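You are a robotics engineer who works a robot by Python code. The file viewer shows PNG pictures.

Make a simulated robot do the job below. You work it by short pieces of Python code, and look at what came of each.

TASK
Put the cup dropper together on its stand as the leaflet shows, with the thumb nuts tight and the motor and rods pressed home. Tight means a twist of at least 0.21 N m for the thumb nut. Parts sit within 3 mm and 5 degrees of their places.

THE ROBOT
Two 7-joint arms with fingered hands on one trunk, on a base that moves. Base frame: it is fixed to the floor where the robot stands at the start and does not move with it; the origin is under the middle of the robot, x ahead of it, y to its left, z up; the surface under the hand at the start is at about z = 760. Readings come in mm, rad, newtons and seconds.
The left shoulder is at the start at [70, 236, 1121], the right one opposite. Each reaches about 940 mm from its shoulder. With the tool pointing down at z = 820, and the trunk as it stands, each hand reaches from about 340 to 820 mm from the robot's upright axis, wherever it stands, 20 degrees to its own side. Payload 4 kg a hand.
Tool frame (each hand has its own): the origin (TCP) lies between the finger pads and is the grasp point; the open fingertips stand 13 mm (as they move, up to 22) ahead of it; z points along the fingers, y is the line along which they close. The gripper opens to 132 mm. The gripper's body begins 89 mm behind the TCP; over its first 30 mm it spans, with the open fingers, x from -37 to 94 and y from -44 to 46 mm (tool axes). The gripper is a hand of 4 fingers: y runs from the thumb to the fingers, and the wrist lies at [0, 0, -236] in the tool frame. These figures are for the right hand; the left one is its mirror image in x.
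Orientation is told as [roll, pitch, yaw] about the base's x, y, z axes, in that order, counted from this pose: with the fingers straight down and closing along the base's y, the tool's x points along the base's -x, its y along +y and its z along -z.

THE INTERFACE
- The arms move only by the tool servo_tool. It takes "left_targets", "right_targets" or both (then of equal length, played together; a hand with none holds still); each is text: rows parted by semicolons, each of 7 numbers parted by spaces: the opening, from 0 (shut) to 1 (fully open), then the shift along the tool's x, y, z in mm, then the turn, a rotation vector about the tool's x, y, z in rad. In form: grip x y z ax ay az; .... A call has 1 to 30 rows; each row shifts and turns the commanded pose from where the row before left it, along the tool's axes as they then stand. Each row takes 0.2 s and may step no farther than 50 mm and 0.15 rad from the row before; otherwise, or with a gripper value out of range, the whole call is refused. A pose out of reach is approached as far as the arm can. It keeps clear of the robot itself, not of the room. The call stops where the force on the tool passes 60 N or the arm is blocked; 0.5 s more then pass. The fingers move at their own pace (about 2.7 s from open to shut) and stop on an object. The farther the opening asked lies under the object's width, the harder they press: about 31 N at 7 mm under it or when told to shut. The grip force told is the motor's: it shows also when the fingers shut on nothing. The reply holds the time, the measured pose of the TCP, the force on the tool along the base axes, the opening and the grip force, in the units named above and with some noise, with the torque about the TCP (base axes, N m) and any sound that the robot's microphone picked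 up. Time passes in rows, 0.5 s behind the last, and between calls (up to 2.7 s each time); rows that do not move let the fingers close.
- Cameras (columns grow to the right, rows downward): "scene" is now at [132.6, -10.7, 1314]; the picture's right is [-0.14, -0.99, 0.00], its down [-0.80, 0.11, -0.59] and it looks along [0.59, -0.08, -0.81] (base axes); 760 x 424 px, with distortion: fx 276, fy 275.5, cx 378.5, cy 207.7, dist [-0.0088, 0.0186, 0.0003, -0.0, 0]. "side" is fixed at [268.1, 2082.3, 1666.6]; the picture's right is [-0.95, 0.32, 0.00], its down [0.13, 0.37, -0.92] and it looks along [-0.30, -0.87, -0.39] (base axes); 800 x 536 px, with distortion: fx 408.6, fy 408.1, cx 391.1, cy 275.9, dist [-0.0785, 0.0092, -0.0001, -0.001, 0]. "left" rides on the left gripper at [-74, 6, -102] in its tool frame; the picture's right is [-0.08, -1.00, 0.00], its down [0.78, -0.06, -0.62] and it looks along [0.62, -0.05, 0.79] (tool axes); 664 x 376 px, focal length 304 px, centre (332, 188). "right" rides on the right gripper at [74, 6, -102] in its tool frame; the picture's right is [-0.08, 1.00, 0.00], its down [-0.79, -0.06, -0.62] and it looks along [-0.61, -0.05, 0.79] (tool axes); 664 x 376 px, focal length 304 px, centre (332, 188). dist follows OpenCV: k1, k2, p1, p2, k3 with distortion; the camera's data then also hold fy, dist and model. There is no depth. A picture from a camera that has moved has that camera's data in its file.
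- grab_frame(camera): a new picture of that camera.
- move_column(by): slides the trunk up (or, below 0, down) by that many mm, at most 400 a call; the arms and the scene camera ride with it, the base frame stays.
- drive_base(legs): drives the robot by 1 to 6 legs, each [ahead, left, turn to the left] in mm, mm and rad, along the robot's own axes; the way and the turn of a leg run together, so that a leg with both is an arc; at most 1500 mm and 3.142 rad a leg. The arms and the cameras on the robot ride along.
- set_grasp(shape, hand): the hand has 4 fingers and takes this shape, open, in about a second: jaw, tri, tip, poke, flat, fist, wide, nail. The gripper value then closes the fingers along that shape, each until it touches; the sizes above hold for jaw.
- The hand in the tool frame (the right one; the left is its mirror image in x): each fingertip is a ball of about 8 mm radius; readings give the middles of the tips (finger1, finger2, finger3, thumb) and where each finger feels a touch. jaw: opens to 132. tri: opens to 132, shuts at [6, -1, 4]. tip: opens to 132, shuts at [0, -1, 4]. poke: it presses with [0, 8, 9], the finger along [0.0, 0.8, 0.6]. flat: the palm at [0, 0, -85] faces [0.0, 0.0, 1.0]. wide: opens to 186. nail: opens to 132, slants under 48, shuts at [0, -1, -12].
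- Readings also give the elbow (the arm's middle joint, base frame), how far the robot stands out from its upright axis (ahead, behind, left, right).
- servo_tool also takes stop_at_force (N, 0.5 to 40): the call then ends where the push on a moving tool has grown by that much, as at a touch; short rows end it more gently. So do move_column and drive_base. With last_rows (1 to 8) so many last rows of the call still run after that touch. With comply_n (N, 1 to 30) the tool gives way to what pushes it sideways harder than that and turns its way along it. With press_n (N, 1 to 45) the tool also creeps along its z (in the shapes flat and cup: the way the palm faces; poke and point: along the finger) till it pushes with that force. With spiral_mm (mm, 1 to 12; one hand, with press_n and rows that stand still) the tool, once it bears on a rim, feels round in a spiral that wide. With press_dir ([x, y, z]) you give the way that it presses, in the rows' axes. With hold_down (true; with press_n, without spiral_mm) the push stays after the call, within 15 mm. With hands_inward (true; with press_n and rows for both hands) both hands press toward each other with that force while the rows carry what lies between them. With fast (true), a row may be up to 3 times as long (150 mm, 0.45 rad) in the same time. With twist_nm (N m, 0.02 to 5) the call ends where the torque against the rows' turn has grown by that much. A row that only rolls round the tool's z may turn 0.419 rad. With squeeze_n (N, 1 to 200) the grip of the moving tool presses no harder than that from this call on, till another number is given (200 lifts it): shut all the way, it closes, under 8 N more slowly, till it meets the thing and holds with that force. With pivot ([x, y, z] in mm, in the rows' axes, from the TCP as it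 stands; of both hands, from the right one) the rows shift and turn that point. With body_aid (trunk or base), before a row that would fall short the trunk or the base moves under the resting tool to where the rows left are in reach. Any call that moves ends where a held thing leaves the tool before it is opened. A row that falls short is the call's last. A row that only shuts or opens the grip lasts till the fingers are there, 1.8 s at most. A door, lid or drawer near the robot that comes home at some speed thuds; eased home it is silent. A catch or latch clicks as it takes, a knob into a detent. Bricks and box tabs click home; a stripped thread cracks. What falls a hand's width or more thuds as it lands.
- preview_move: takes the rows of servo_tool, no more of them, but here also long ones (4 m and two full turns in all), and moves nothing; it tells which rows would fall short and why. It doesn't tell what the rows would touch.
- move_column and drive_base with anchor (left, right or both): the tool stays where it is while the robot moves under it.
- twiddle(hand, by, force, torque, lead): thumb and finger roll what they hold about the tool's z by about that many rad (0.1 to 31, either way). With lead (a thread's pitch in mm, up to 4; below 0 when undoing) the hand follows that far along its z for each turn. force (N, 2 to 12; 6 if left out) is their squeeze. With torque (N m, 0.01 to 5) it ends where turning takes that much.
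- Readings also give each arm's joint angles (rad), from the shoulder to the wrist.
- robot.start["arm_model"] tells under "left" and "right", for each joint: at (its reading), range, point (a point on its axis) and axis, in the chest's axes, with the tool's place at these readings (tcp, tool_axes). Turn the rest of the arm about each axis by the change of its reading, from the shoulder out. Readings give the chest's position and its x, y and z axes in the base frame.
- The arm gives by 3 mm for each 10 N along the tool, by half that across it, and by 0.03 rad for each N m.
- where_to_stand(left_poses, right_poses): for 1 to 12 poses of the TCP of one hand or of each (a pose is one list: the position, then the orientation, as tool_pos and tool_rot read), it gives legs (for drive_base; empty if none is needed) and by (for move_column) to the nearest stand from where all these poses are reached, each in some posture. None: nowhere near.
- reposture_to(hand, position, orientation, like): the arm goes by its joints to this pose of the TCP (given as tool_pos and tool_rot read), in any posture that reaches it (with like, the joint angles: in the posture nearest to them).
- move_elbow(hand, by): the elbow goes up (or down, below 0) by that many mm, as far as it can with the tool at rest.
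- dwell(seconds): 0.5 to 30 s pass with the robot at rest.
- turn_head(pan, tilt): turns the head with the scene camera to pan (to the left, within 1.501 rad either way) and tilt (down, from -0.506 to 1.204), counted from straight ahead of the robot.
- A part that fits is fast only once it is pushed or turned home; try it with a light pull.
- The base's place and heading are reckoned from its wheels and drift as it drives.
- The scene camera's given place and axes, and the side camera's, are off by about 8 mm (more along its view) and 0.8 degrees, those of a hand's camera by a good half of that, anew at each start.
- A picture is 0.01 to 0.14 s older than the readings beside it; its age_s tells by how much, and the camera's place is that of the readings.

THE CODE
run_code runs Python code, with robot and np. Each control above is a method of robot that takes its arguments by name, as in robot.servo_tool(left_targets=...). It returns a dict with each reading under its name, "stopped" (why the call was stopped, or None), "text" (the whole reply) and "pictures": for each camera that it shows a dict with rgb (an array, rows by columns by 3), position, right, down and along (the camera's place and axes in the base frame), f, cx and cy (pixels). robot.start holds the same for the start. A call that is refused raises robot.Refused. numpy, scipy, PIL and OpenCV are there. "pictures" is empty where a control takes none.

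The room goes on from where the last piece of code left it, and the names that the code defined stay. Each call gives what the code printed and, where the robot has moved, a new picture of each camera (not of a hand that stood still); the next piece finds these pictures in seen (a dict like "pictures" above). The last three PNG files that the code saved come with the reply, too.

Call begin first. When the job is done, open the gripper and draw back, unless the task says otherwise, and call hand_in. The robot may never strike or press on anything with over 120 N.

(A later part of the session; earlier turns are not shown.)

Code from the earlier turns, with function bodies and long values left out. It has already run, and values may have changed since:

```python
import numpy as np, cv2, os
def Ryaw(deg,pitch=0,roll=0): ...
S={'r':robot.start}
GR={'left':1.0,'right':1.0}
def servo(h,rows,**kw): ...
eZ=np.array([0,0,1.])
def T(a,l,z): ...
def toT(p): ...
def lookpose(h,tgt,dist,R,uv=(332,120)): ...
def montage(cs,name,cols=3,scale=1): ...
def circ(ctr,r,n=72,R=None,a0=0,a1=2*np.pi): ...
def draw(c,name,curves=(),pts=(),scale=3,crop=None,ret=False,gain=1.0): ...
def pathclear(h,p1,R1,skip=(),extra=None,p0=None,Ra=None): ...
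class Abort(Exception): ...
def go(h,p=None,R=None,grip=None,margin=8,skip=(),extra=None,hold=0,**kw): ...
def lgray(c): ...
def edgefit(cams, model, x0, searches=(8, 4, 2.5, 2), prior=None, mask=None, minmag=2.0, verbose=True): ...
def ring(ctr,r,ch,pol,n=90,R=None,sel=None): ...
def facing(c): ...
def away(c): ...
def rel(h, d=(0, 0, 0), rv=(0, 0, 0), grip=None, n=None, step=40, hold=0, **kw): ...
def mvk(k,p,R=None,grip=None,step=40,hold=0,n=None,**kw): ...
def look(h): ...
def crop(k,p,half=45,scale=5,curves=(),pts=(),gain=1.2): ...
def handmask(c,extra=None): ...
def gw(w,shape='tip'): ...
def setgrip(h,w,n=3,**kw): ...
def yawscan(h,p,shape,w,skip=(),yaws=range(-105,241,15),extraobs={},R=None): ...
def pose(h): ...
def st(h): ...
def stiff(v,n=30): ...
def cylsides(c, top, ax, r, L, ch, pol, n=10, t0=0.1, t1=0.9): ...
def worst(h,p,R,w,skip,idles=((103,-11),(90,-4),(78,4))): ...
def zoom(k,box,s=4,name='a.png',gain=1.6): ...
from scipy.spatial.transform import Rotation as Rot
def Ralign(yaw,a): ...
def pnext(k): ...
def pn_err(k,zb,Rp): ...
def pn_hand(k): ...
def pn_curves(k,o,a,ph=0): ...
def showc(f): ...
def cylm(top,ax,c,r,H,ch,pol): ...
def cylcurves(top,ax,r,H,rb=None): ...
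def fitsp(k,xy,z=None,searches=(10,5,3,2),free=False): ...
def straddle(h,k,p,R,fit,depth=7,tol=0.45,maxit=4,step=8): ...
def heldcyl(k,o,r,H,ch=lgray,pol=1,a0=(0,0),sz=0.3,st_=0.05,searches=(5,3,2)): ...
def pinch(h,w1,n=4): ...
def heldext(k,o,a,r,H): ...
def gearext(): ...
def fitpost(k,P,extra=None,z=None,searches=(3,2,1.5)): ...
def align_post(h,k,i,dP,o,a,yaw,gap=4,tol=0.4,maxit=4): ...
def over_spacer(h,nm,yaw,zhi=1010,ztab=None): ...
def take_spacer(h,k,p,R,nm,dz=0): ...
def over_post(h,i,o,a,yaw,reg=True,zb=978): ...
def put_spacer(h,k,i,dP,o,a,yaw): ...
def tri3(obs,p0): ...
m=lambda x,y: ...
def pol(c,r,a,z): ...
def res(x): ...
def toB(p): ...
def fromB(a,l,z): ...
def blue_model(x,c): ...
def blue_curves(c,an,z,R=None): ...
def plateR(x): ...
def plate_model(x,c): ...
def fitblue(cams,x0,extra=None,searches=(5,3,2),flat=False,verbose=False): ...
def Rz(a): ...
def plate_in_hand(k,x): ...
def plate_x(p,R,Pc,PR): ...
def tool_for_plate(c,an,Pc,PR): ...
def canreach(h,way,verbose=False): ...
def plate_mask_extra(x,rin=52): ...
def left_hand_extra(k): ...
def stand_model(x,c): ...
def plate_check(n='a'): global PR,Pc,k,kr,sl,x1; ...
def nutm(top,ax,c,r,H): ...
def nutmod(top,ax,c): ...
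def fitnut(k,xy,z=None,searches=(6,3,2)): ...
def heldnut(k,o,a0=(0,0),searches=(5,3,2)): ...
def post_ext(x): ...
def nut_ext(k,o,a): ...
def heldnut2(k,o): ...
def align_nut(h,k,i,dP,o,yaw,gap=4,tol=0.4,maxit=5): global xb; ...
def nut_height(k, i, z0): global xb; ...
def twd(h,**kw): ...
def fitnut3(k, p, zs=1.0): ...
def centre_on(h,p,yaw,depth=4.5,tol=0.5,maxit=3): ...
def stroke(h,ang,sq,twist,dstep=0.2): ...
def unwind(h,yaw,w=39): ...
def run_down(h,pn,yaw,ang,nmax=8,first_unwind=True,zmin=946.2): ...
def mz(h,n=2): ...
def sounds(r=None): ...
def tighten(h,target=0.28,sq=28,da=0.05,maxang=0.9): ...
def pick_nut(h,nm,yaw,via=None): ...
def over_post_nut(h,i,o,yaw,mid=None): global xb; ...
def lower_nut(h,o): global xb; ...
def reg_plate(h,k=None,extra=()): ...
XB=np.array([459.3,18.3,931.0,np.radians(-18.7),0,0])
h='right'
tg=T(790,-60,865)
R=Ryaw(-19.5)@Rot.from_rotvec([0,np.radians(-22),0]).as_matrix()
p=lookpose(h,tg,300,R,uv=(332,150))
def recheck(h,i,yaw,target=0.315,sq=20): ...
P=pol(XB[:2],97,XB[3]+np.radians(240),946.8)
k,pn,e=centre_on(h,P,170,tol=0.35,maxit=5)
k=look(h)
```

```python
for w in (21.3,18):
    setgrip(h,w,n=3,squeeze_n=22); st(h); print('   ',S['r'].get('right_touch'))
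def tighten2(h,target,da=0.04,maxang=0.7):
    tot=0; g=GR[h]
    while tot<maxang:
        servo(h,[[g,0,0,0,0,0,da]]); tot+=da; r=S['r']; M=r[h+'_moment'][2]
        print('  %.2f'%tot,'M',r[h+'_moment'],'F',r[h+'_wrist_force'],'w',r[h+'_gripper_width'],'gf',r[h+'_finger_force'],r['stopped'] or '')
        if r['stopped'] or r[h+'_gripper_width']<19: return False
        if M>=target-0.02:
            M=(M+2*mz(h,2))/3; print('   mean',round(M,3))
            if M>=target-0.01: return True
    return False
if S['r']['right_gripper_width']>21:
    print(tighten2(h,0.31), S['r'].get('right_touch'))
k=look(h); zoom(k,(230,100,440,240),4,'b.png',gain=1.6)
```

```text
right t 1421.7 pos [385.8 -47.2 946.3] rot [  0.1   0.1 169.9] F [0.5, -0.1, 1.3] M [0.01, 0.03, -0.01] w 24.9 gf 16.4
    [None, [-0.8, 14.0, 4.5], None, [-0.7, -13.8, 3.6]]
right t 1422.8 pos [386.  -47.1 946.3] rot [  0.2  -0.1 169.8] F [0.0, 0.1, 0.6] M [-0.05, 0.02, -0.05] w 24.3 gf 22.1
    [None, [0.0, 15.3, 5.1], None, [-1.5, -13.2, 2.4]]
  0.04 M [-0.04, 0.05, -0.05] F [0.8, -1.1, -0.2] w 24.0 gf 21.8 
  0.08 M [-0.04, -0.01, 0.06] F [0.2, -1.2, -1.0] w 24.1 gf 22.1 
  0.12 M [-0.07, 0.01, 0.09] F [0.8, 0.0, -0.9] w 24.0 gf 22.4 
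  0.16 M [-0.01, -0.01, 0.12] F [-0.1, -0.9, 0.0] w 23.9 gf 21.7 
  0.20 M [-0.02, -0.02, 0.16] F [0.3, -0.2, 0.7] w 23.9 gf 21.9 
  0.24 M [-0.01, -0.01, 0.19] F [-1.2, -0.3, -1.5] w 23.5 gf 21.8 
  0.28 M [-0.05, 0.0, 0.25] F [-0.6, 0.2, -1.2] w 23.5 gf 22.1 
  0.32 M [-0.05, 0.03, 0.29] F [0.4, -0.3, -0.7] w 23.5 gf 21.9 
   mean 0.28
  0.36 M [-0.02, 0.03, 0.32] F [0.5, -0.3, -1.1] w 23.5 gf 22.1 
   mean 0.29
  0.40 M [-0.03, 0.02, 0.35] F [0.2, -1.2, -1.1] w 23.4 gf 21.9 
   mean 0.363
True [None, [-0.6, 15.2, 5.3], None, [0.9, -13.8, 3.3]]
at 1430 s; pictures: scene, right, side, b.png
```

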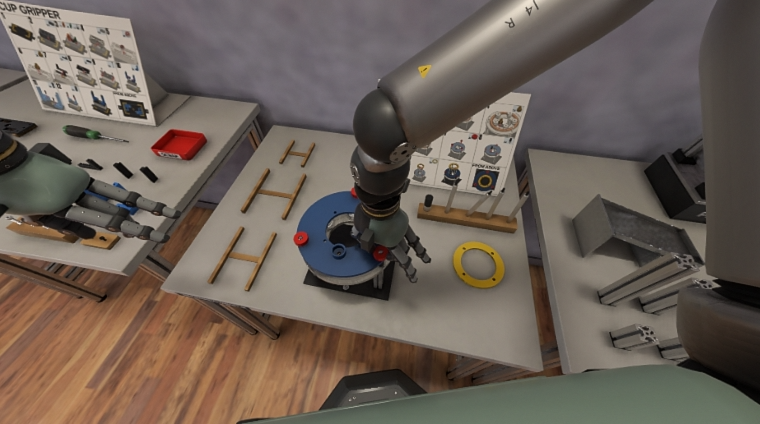

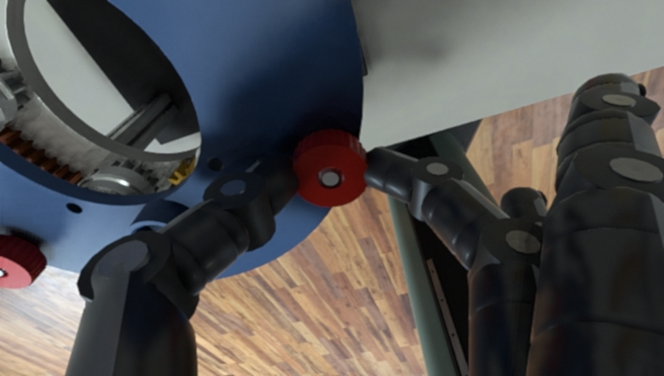

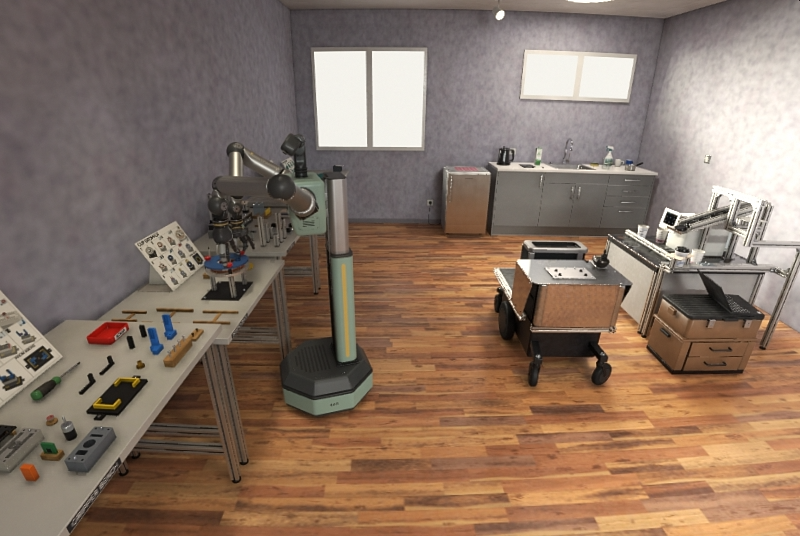

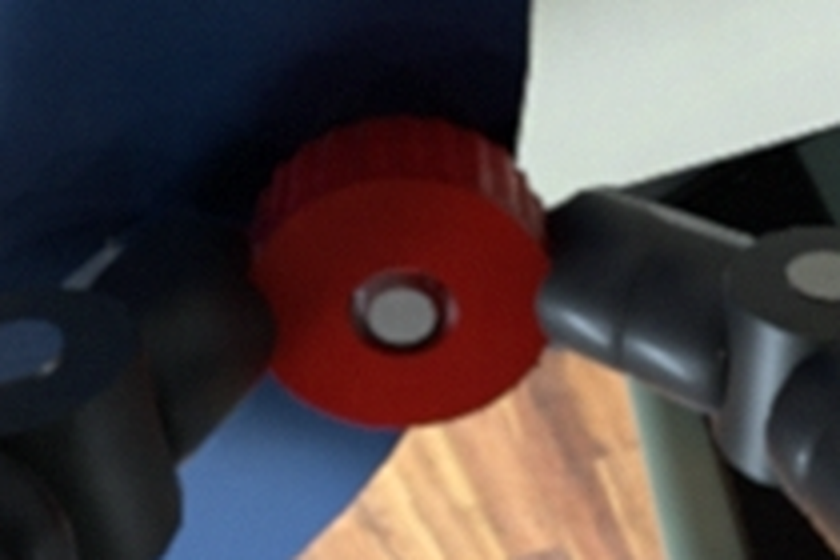

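```python
def release_nut(h):
    servo(h,[[GR[h],0,0,0,0,0,-0.1]]*2); print('relaxed M',S['r'][h+'_moment'])
    setgrip(h,42,n=4,squeeze_n=8); rel(h,d=(0,0,50),n=5,stop_at_force=5); st(h)
def recheck(h,i,yaw,target=0.295):
    P=pol(XB[:2],97,XB[3]+np.radians(120*i),946.8)
    go(h,np.array([P[0],P[1],1010.]),Ryaw(yaw),grip=gw(42))
    go(h,np.array([P[0],P[1],975.]),Ryaw(yaw),hold=1,skip=('nut%d'%i,'post%d'%i))
    k,pn,e=centre_on(h,P,yaw,depth=4.2,tol=0.35,maxit=5); print(pn,e)
    for w in (32,28,24.5,21.3,18):
        setgrip(h,w,n=3,squeeze_n=22)
    st(h); print('   ',S['r'].get(h+'_touch'))
    if S['r'][h+'_gripper_width']<21.5: raise Abort('deep')
    ok=tighten2(h,target,da=0.04,maxang=0.9); print(ok,S['r'].get(h+'_touch'))
    k=look(h); zoom(k,(230,100,440,240),4,gain=1.6)
    return ok
release_nut(h)
p,R=pose(h); go(h,np.array([p[0],p[1],1020.]),R)
if recheck(h,0,205): release_nut(h)
```

```text
relaxed M [-0.05, 0.03, -0.14]
right t 1435.9 pos [385.7 -48.  997.4] rot [  0.2  -0.1 158.3] F [0.6, 0.0, -0.6] M [0.03, 0.01, 0.0] w 41.8 gf 0.0
[550.11 -14.21 946.8 ] [-0.02  0.7  -0.36]
right t 1450.5 pos [551.  -13.7 945.6] rot [  -0.3    0.2 -155.3] F [1.0, -0.3, 1.1] M [-0.02, -0.01, -0.02] w 24.3 gf 10.1
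    [None, [0.9, 14.6, 6.1], None, [-1.4, -14.2, 2.2]]
  0.04 M [-0.02, 0.01, 0.01] F [0.0, -1.1, 1.1] w 23.7 gf 10.6 
  0.08 M [0.0, -0.03, 0.05] F [0.5, 1.4, 1.2] w 23.6 gf 15.1 
  0.12 M [0.02, -0.01, 0.07] F [-0.2, 0.1, -0.9] w 23.9 gf 22.3 
  0.16 M [-0.05, -0.01, 0.14] F [0.2, 0.8, 0.1] w 23.9 gf 22.4 
  0.20 M [-0.02, -0.03, 0.17] F [0.0, 1.5, 0.8] w 23.9 gf 21.7 
  0.24 M [-0.05, -0.02, 0.19] F [0.1, 1.2, 0.2] w 23.9 gf 21.8 
  0.28 M [-0.06, 0.0, 0.26] F [0.9, -0.3, -0.5] w 23.9 gf 22.1 
  0.32 M [-0.01, 0.0, 0.25] F [0.1, 1.1, -0.2] w 23.9 gf 22.1 
  0.36 M [-0.06, -0.01, 0.26] F [0.2, 1.1, -0.7] w 23.9 gf 21.9 
  0.40 M [-0.05, 0.0, 0.29] F [0.5, -1.1, 0.3] w 23.9 gf 22.1 
   mean 0.273
  0.44 M [-0.05, -0.03, 0.28] F [-0.2, -0.5, 0.1] w 24.1 gf 22.8 
   mean 0.277
  0.48 M [-0.04, -0.03, 0.31] F [-0.1, -0.5, 1.9] w 24.1 gf 21.6 
   mean 0.313
True [None, [-1.2, 14.2, 4.1], None, [0.2, -12.9, 3.6]]
relaxed M [-0.05, 0.0, -0.13]
right t 1464.6 pos [551.4 -12.4 997.6] rot [  -0.3   -0.2 -171.2] F [-0.1, -1.0, 0.4] M [-0.01, -0.02, 0.01] w 43.3 gf 0.0
at 1465 s; pictures: scene, right, side, a.png
```

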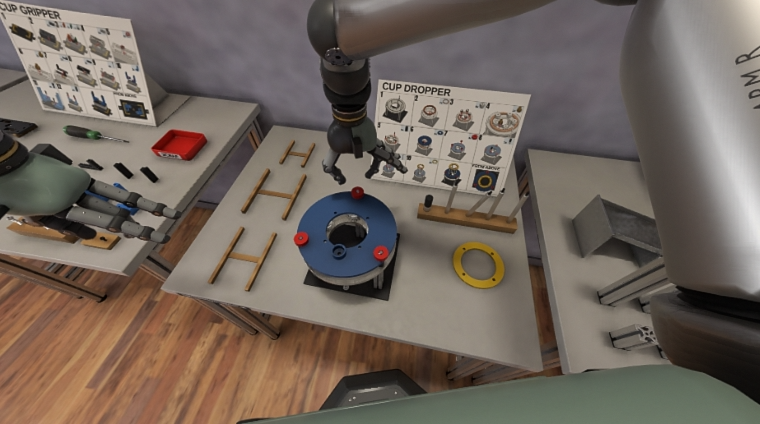

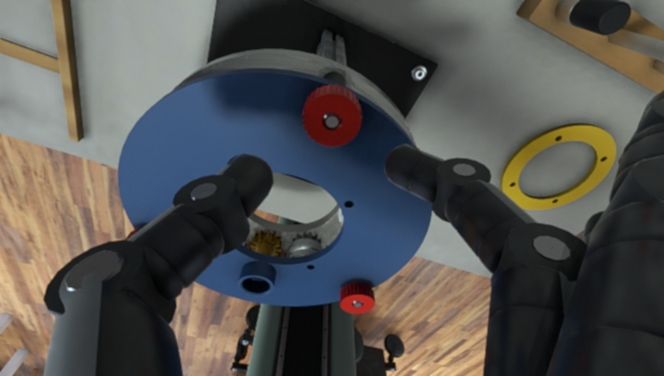

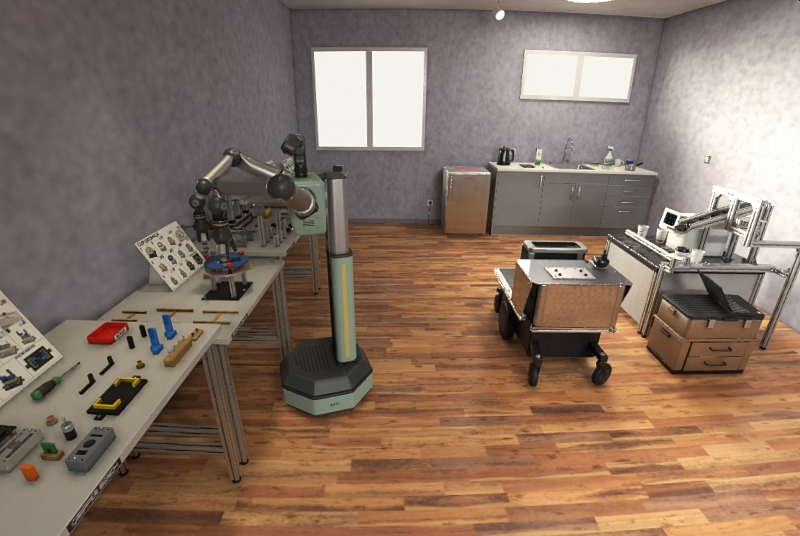

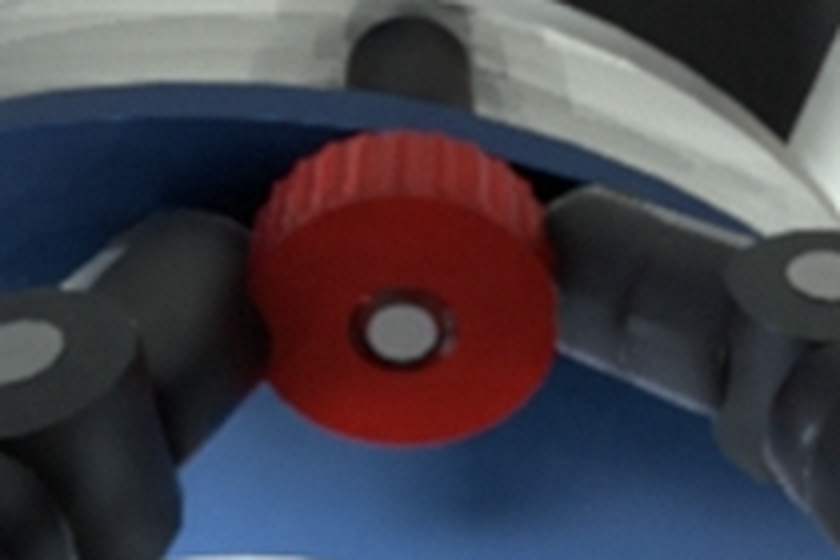

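```python
def release_nut(h):
    servo(h,[[GR[h],0,0,0,0,0,-0.07]]); print('relaxed M',S['r'][h+'_moment'])
    setgrip(h,42,n=4,squeeze_n=8); rel(h,d=(0,0,50),n=5,stop_at_force=5); st(h)
p,R=pose('right'); go('right',np.array([p[0],p[1],1040.]),R); go('right',np.array([500,-230,1050.]),Ryaw(100))
go('left',np.array([450,250,1040.]),Ryaw(110))
if recheck('left',1,75,target=0.28): release_nut('left')
```

```text
[439.42 113.3  946.8 ] [-1.17 -0.5  -0.26]
left t 1487.4 pos [439.6 111.9 945.9] rot [ 0.2  0.1 74.9] F [-0.3, -0.5, 0.4] M [0.02, 0.08, -0.08] w 24.5 gf 21.8
    [None, [-0.1, 14.3, 4.5], None, [-1.1, -14.7, 3.4]]
  0.04 M [0.0, 0.08, -0.02] F [-0.6, 2.8, -3.0] w 23.7 gf 21.8 
  0.08 M [0.03, 0.03, 0.06] F [0.0, 0.9, -0.8] w 23.7 gf 21.9 
  0.12 M [0.02, 0.05, 0.09] F [-1.3, 1.6, 0.2] w 23.6 gf 22.4 
  0.16 M [-0.01, 0.03, 0.13] F [-1.1, 0.1, 0.4] w 23.6 gf 22.1 
  0.20 M [-0.01, 0.07, 0.19] F [-1.2, 0.8, -1.1] w 23.4 gf 22.0 
  0.24 M [0.0, 0.04, 0.19] F [-0.4, 0.8, 0.0] w 23.4 gf 21.5 
  0.28 M [0.0, 0.03, 0.21] F [-0.6, 0.0, -0.8] w 23.4 gf 21.9 
  0.32 M [-0.03, 0.04, 0.31] F [-0.4, 0.8, -1.0] w 23.4 gf 22.2 
   mean 0.3
True [None, [0.0, 14.0, 4.9], None, [0.3, -12.7, 2.9]]
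relaxed M [0.0, 0.06, 0.09]
left t 1498.5 pos [440.1 111.3 998. ] rot [ 0.1 -0.1 60.9] F [-0.2, 0.6, -0.3] M [-0.01, 0.0, 0.0] w 42.5 gf 0.2
at 1499 s; pictures: scene, right, left, side, a.png
```

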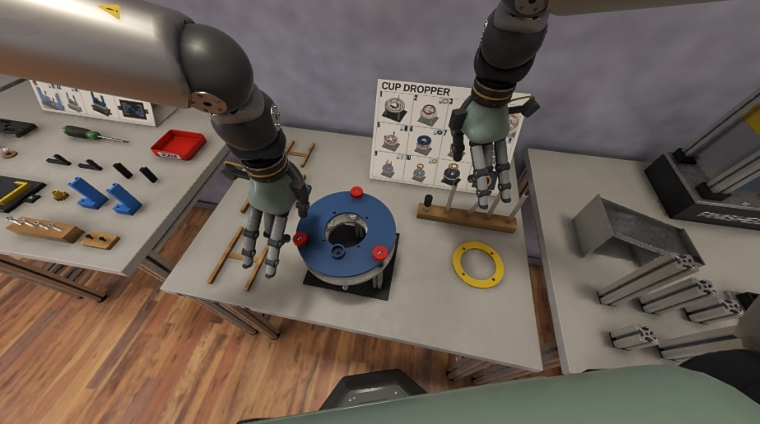

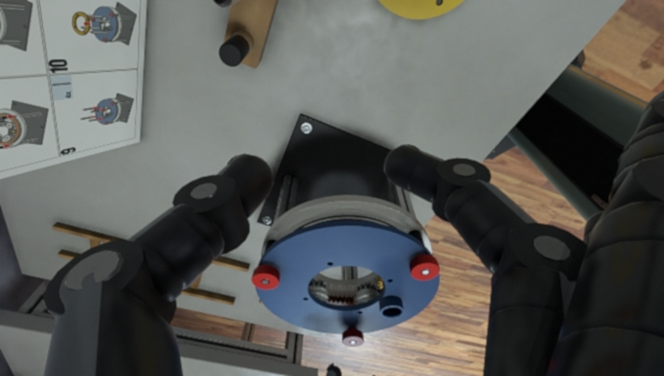

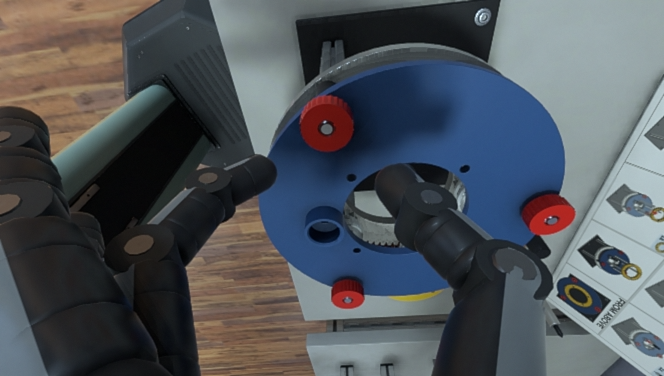

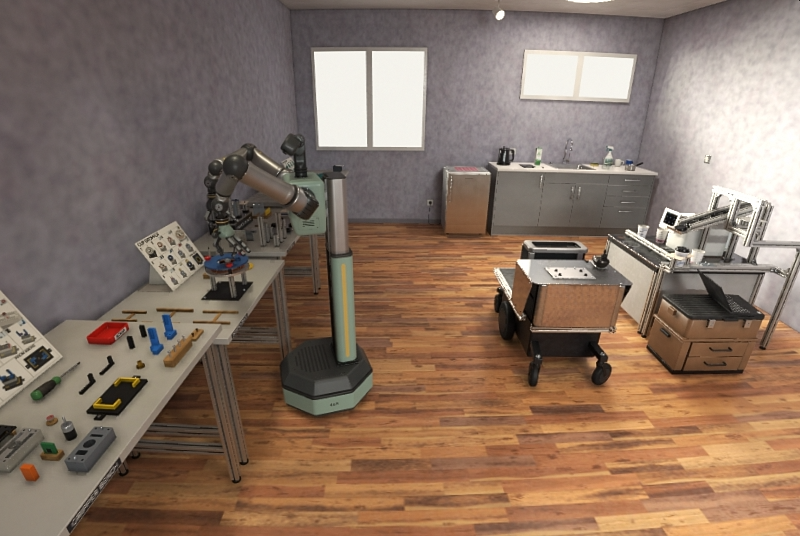

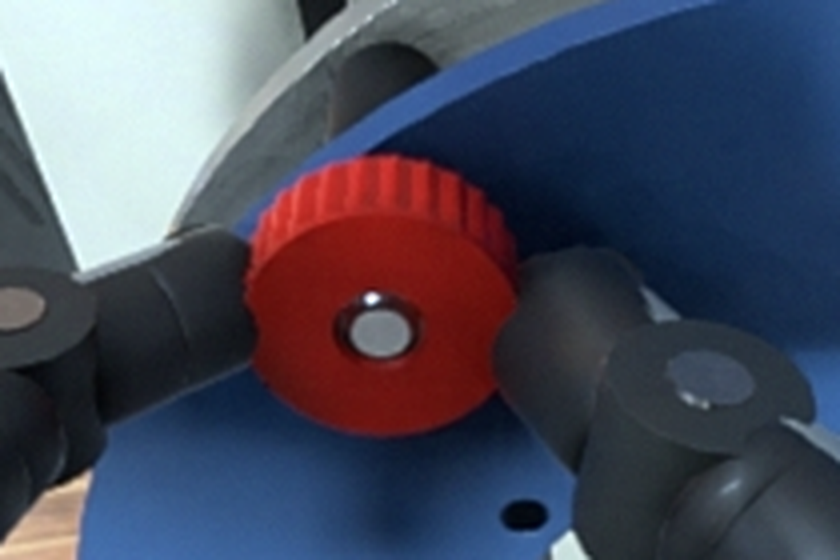

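```python
p,R=pose('left'); go('left',np.array([p[0],p[1],1040.]),R); go('left',np.array([440,380,1070.]),Ryaw(130))
h='right'; VM=[]
tg=np.array([589.7,-212.4,810.])
go(h,np.array([520,-160,1030.]),Ryaw(-20),grip=gw(100))
for yaw,pitch,dist in ((-20,0,260),(-70,0,240)):
    R=Ryaw(yaw); p=lookpose(h,tg,dist,R,uv=(332,215)); print(yaw,p,pathclear(h,p,R))
    try:
        go(h,p,R,hold=1,margin=15); VM.append(look(h))
    except Abort as e: print('abort',str(e)[:200])
montage([crop(v,tg,half=70,scale=5,gain=1.6) for v in VM],'a.png',cols=2)
```

```text
-20 [ 495.87 -170.3   899.37] (-9.3, 'plate')
abort clearance (-9.3, 'plate')
-70 [ 565.31 -126.58  884.73] (26.4, 'nut0')
at 1509 s; pictures: scene, right, left, side, a.png
```

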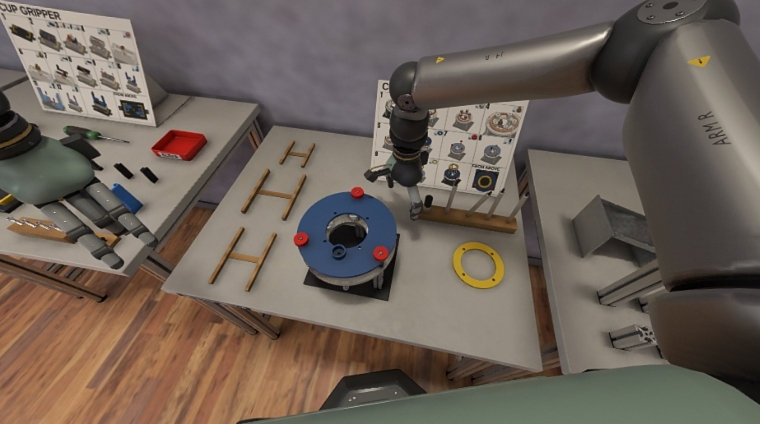

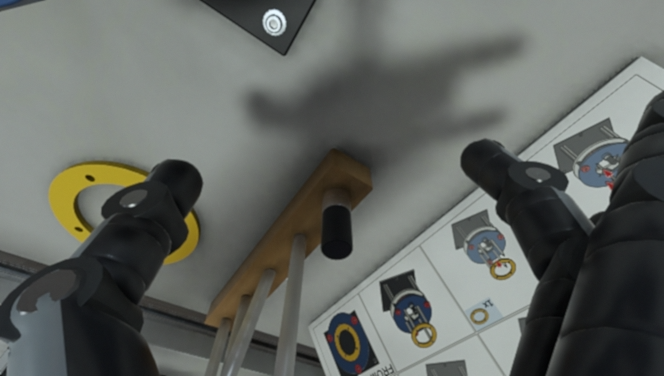

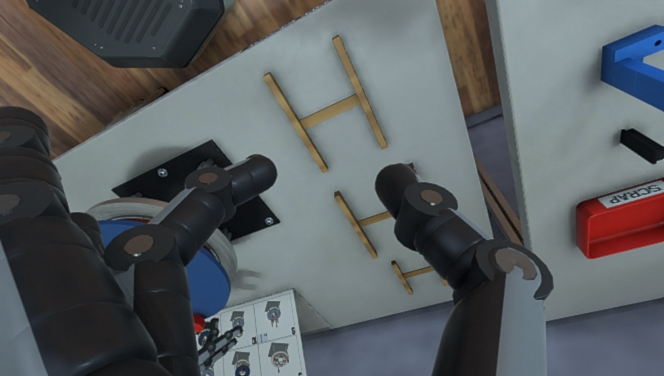

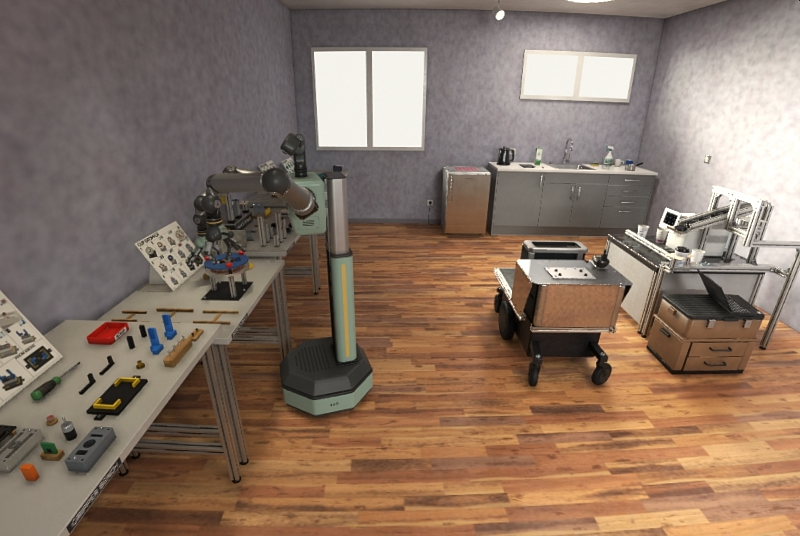

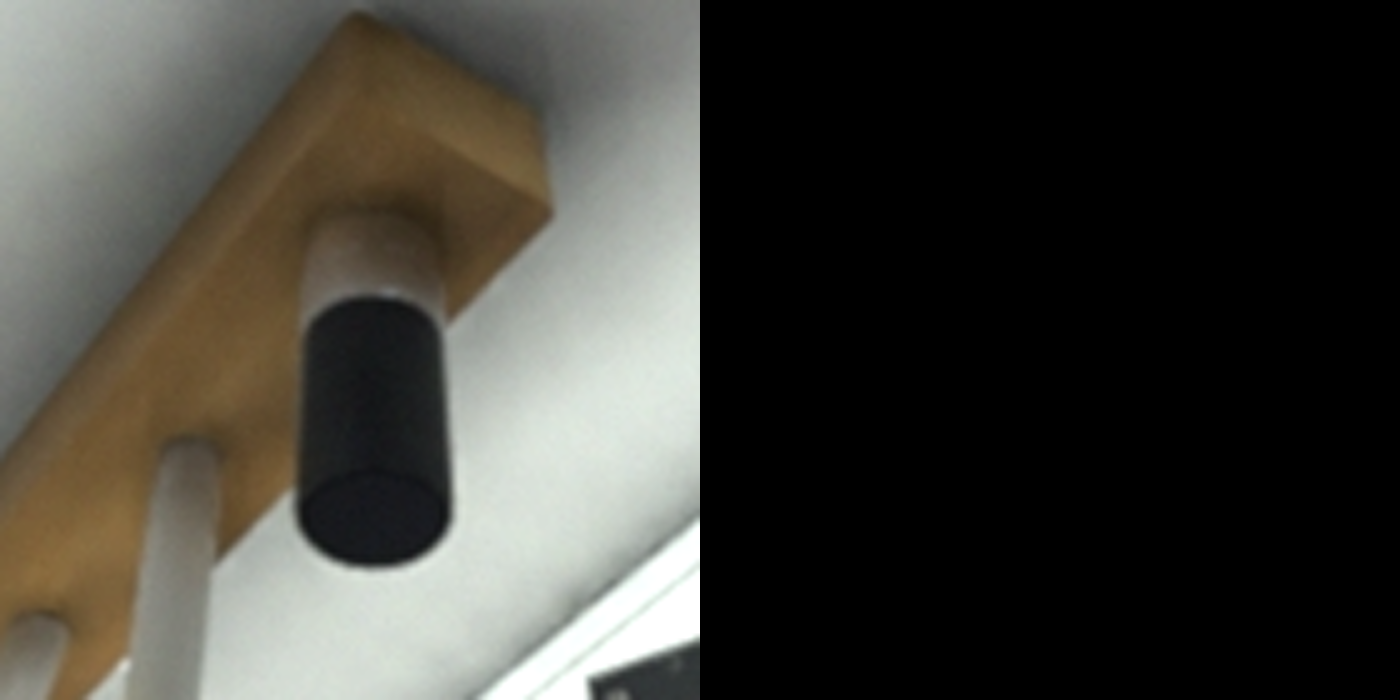

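```python
print(yawscan('right',np.array([589.7,-212.4,832.]),'tip',34,skip=('motor',),yaws=range(-130,241,10)))
for y in (-110,-100,-90): print(y,canreach(h,[((580,-170,960),Ryaw(y)),((589.7,-212.4,900),Ryaw(y)),((589.7,-212.4,832),Ryaw(y))]))
print(S['r']['right_joint angles'])
def motor_model(x,c):
    t=np.array(x[:3]); 
    return [ring(t,x[3],lgray,1,36,sel=away(c)),ring(t-[0,0,x[4]],x[3],lgray,1,36,sel=facing(c))]+cylsides(c,t,-eZ,x[3],x[4],lgray,1)
x=edgefit(VM,motor_model,[589.7,-212.4,841,10,40],(8,4,2),prior=lambda x:stiff([(x[2]-841)/0.5],5),mask=handmask); print(x)
draw(VM[0],'a.png',curves=cylcurves(x[:3],eZ,x[3],x[4])+[(circ(np.array([x[0],x[1],z]),11),2) for z in (781,x[2]-x[4])],scale=6,crop=(280,140,400,280),gain=1.6)
```

```text
-130:8 -120:8 -110:8 -100:8 -90:8 -80:8 -70:8 -60:8 -50:8 -40:0(rod0) -30:-9(rod0) -20:-12(rod0) -10:-11(rod0) 0:-3(rod0) 10:5(rod0) 20:8 30:8 40:8 50:5(rod0) 60:-2(rod0) 70:-6(rod0) 80:-6(rod0) 90:-3(rod0) 100:3(rod0) 110:1(rod0) 120:-6(rod0) 130:-12(rod0) 140:-12(rod0) 150:-10(rod0) 160:-10(rod0) 170:-7(rod0) 180:-12(rod0) 190:-12(rod0) 200:-8(rod0) 210:-1(rod0) 220:6 230:8 240:8
-110 OK
-100 OK
-90 OK
[1.808, 0.375, -2.079, 1.555, -1.154, 0.227, 2.391]
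  n/med [(56, 0.11)]
[ 592.11 -211.12  841.     10.11   32.34]
at 1509 s; pictures: scene, side, a.png
```

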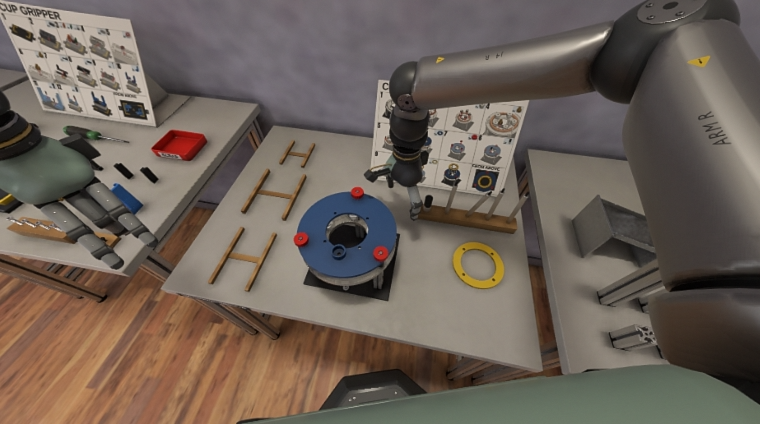

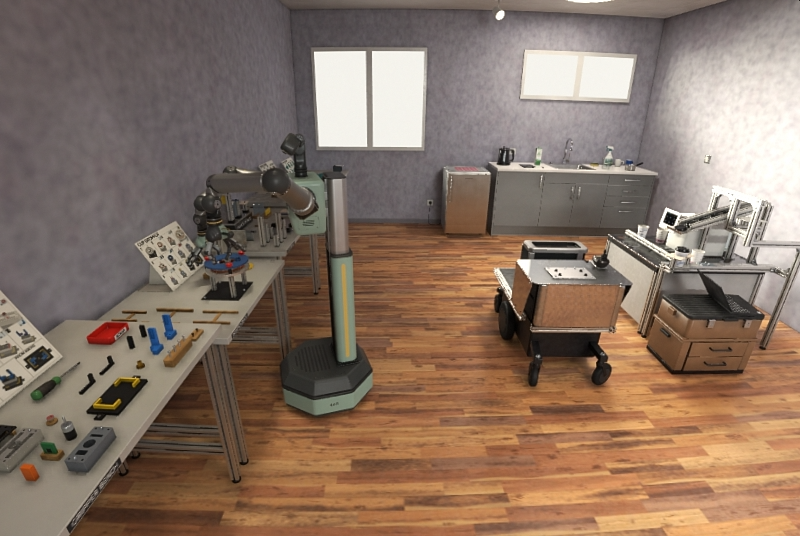

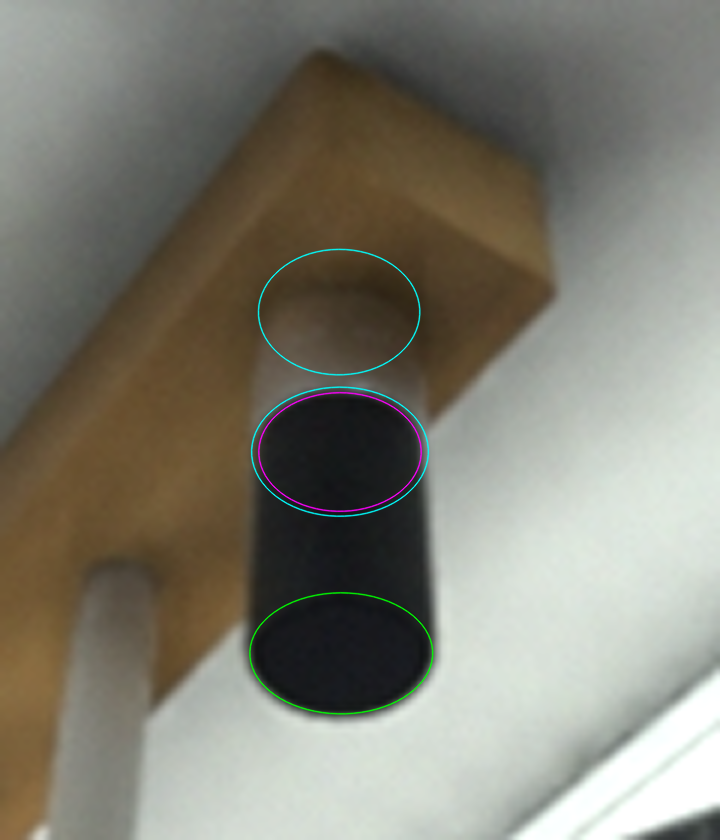

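```python
Rm_=Ryaw(-100)
go(h,np.array([585,-170,900.]),Ryaw(-90),grip=gw(36)); go(h,np.array([591,-211,880.]),Rm_,hold=1); st(h)
k=look(h); VM.append(k)
x=edgefit(VM,motor_model,x,(10,6,3,2),mask=handmask); print(x)
cv=cylcurves(x[:3],eZ,x[3],x[4])+[(circ(np.array([x[0],x[1],z]),11),2) for z in (x[2]-x[4]-20,x[2]-x[4])]
montage([crop(v,x[:3]-[0,0,25],half=70,scale=5,gain=1.6,curves=cv) for v in VM],'a.png',cols=2)
```

```text
right t 1511.4 pos [ 591.2 -210.2  880.4] rot [  0.5  -0.1 -99.7] F [0.5, 0.4, -0.4] M [-0.04, -0.04, 0.01] w 36.5 gf 0.0
  n/med [(56, 0.13), (55, 0.28)]
[ 591.79 -210.1   842.18    9.98   32.69]
at 1512 s; pictures: scene, right, side, a.png
```

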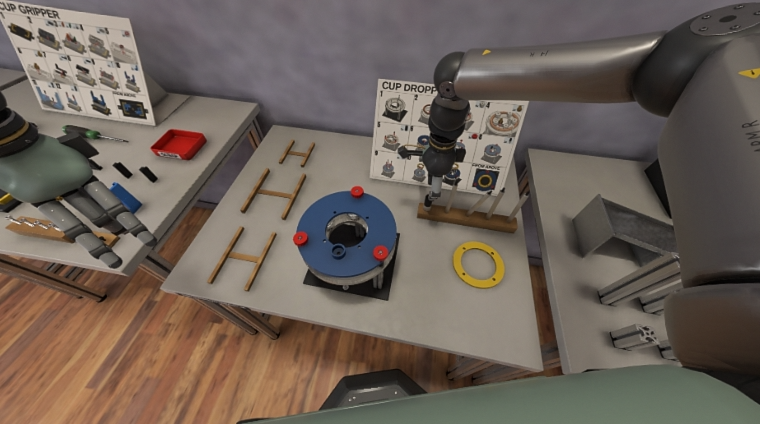

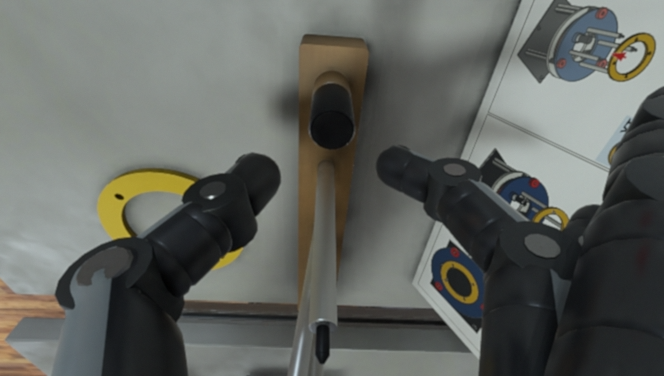

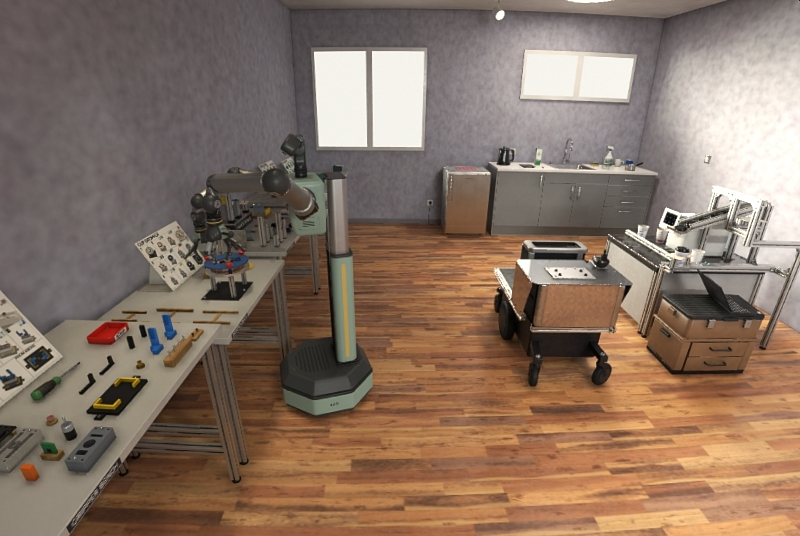

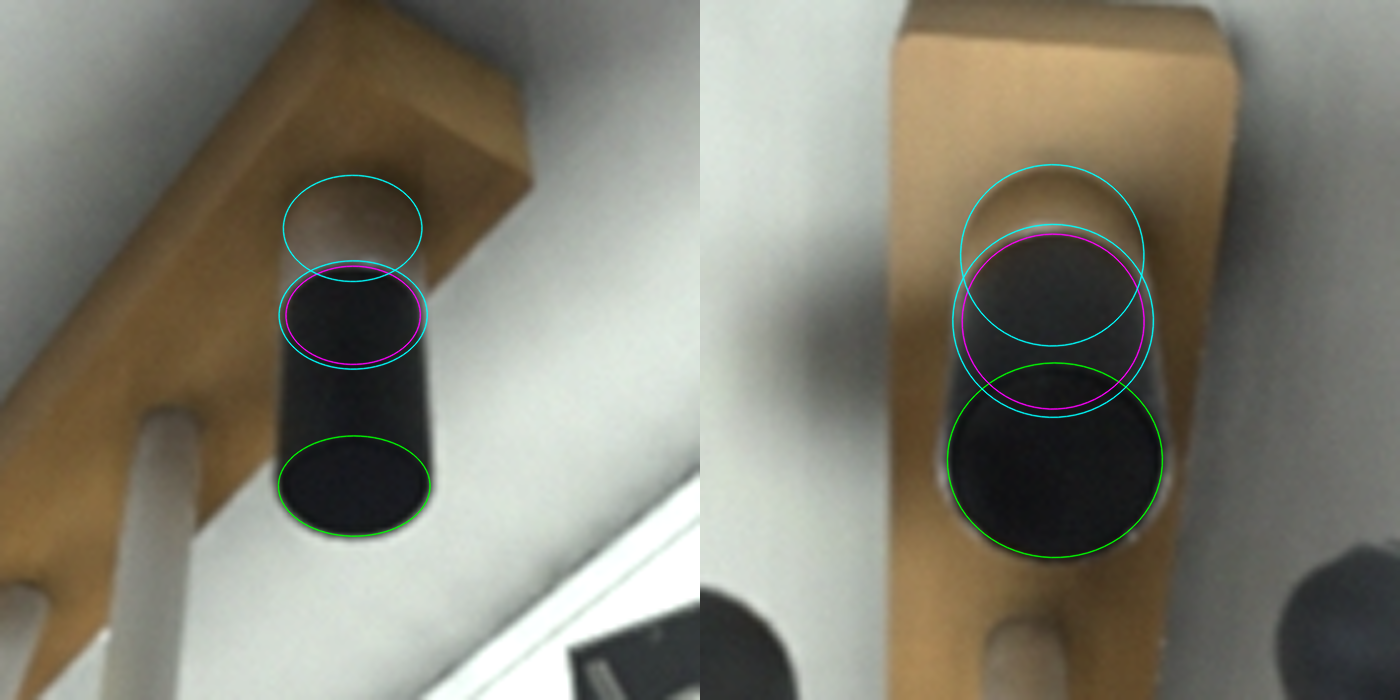

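```python
MZ=842.0; MR=10.1; MH=32.5
def fitmotor(k,p):
    x=edgefit([k],lambda x,c:motor_model([x[0],x[1],MZ,x[2],x[3]],c),[p[0],p[1],MR,MH],(6,3,2),prior=lambda x:stiff([(x[2]-MR)/0.3,(x[3]-MH)/0.3],5),mask=handmask,verbose=False)
    return np.array([x[0],x[1],MZ])
p=fitmotor(k,x); print(p, worst(h,p-[0,0,6],Rm_,36,('motor','holder8','holder7')))
mvk(k,p+[0,0,14],Rm_,step=8,hold=1,stop_at_force=3); k=look(h); p=fitmotor(k,p)
k,p=straddle(h,k,p,Rm_,fitmotor,depth=10,step=6)
draw(k,'a.png',curves=cylcurves(p,eZ,MR,MH),pts=[k['p']+k['R']@np.array(t) for t in k['tips'][[1,3]]]+[p-10*eZ],scale=5,crop=(230,80,440,240),gain=1.6)
```

```text
[ 591.75 -210.21  842.  ] (12.7, 'rod0')
  err tool [ 0.51  0.12 19.16] p [ 592.02 -210.86  842.  ]
  err tool [-0.04  0.46  0.98] p [ 591.5  -210.74  842.  ]
at 1516 s; pictures: scene, right, side, a.png
```

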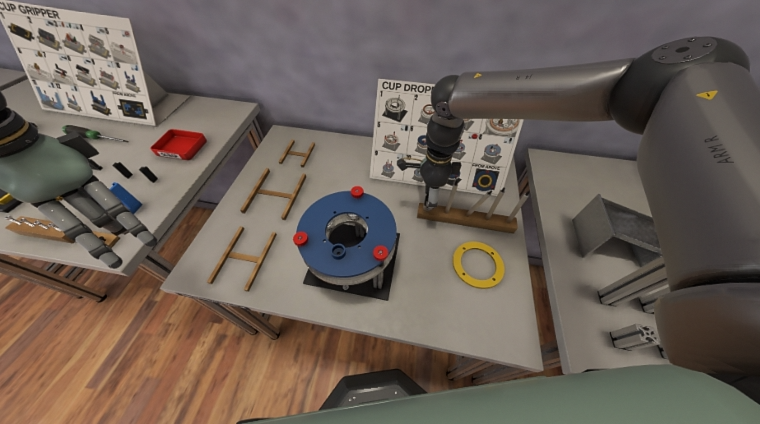

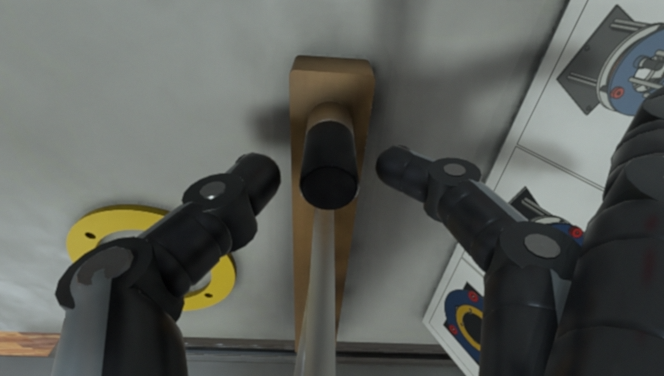

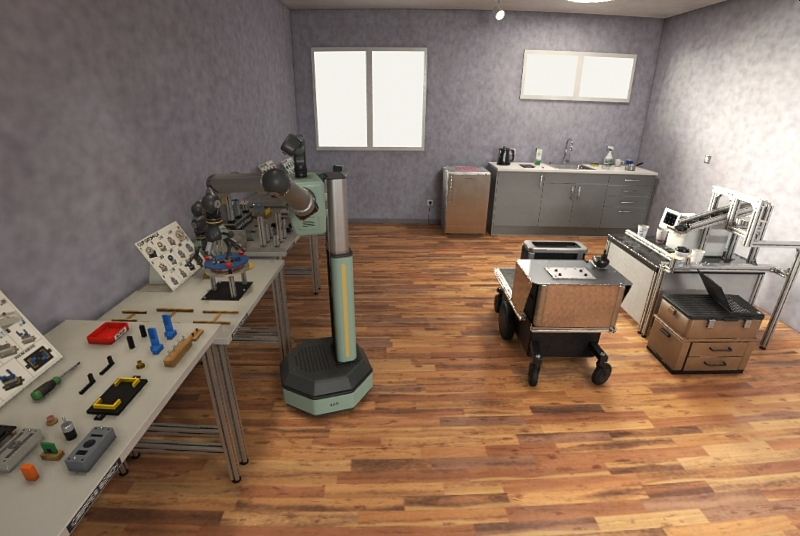

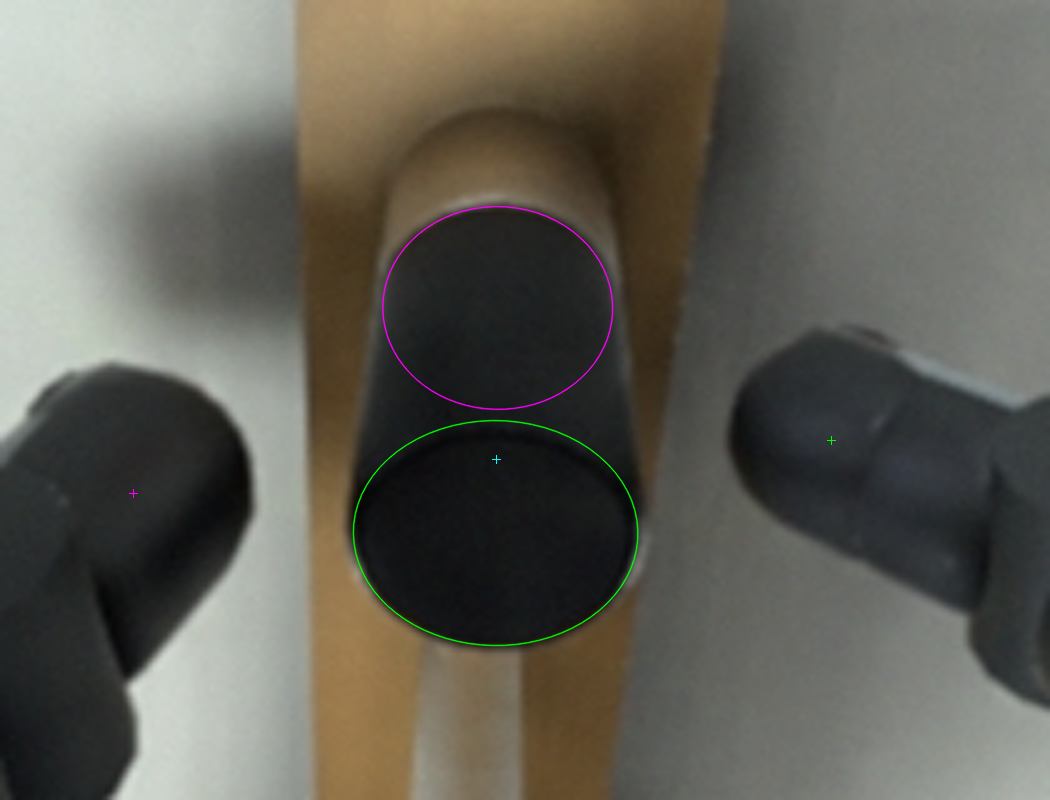

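```python
o0=k['R'].T@(p-k['p']); kpre=k
def softclose(h,ws,sq):
    for w in ws: setgrip(h,w,n=3,squeeze_n=sq)
    st(h); t=S['r'].get(h+'_touch'); print('   touch',t)
    if t is None or t[1] is None or t[3] is None: raise Abort('no hold')
softclose(h,(25,20.5,17,13.5,8),8)
rel(h,d=(0,0,45),n=12,hold=3,stop_at_force=6); st(h); print(S['r'].get('right_mean force'))
k=look(h); oM,aM=heldcyl(k,o0,MR,MH,sz=0.02,st_=0.05); print(o0,oM,aM)
draw(k,'a.png',curves=cylcurves(k['p']+k['R']@oM,-k['R']@aM,MR,MH)+[(circ(k['p']+k['R']@(oM+aM*52),11),2)],scale=5,crop=(230,60,440,240),gain=1.6)
```

```text
right t 1520.8 pos [ 592.1 -210.9  837.7] rot [   0.3    0.3 -100.2] F [0.5, 0.2, 0.4] M [0.0, 0.01, 0.01] w 19.2 gf 8.1
   touch [None, [0.1, 10.4, 4.5], None, [-0.6, -10.8, 2.9]]
right t 1524.0 pos [ 591.  -211.2  881.2] rot [  0.2   0.2 -99.8] F [-0.6, -0.3, -0.6] M [-0.01, -0.02, 0.01] w 18.9 gf 7.6
[0.16, -0.04, -0.59]
[-0.01 -0.03 -4.52] [-0.    0.41 -4.52] [ 0.01 -0.02  1.  ]
at 1525 s; pictures: scene, right, side, a.png
```

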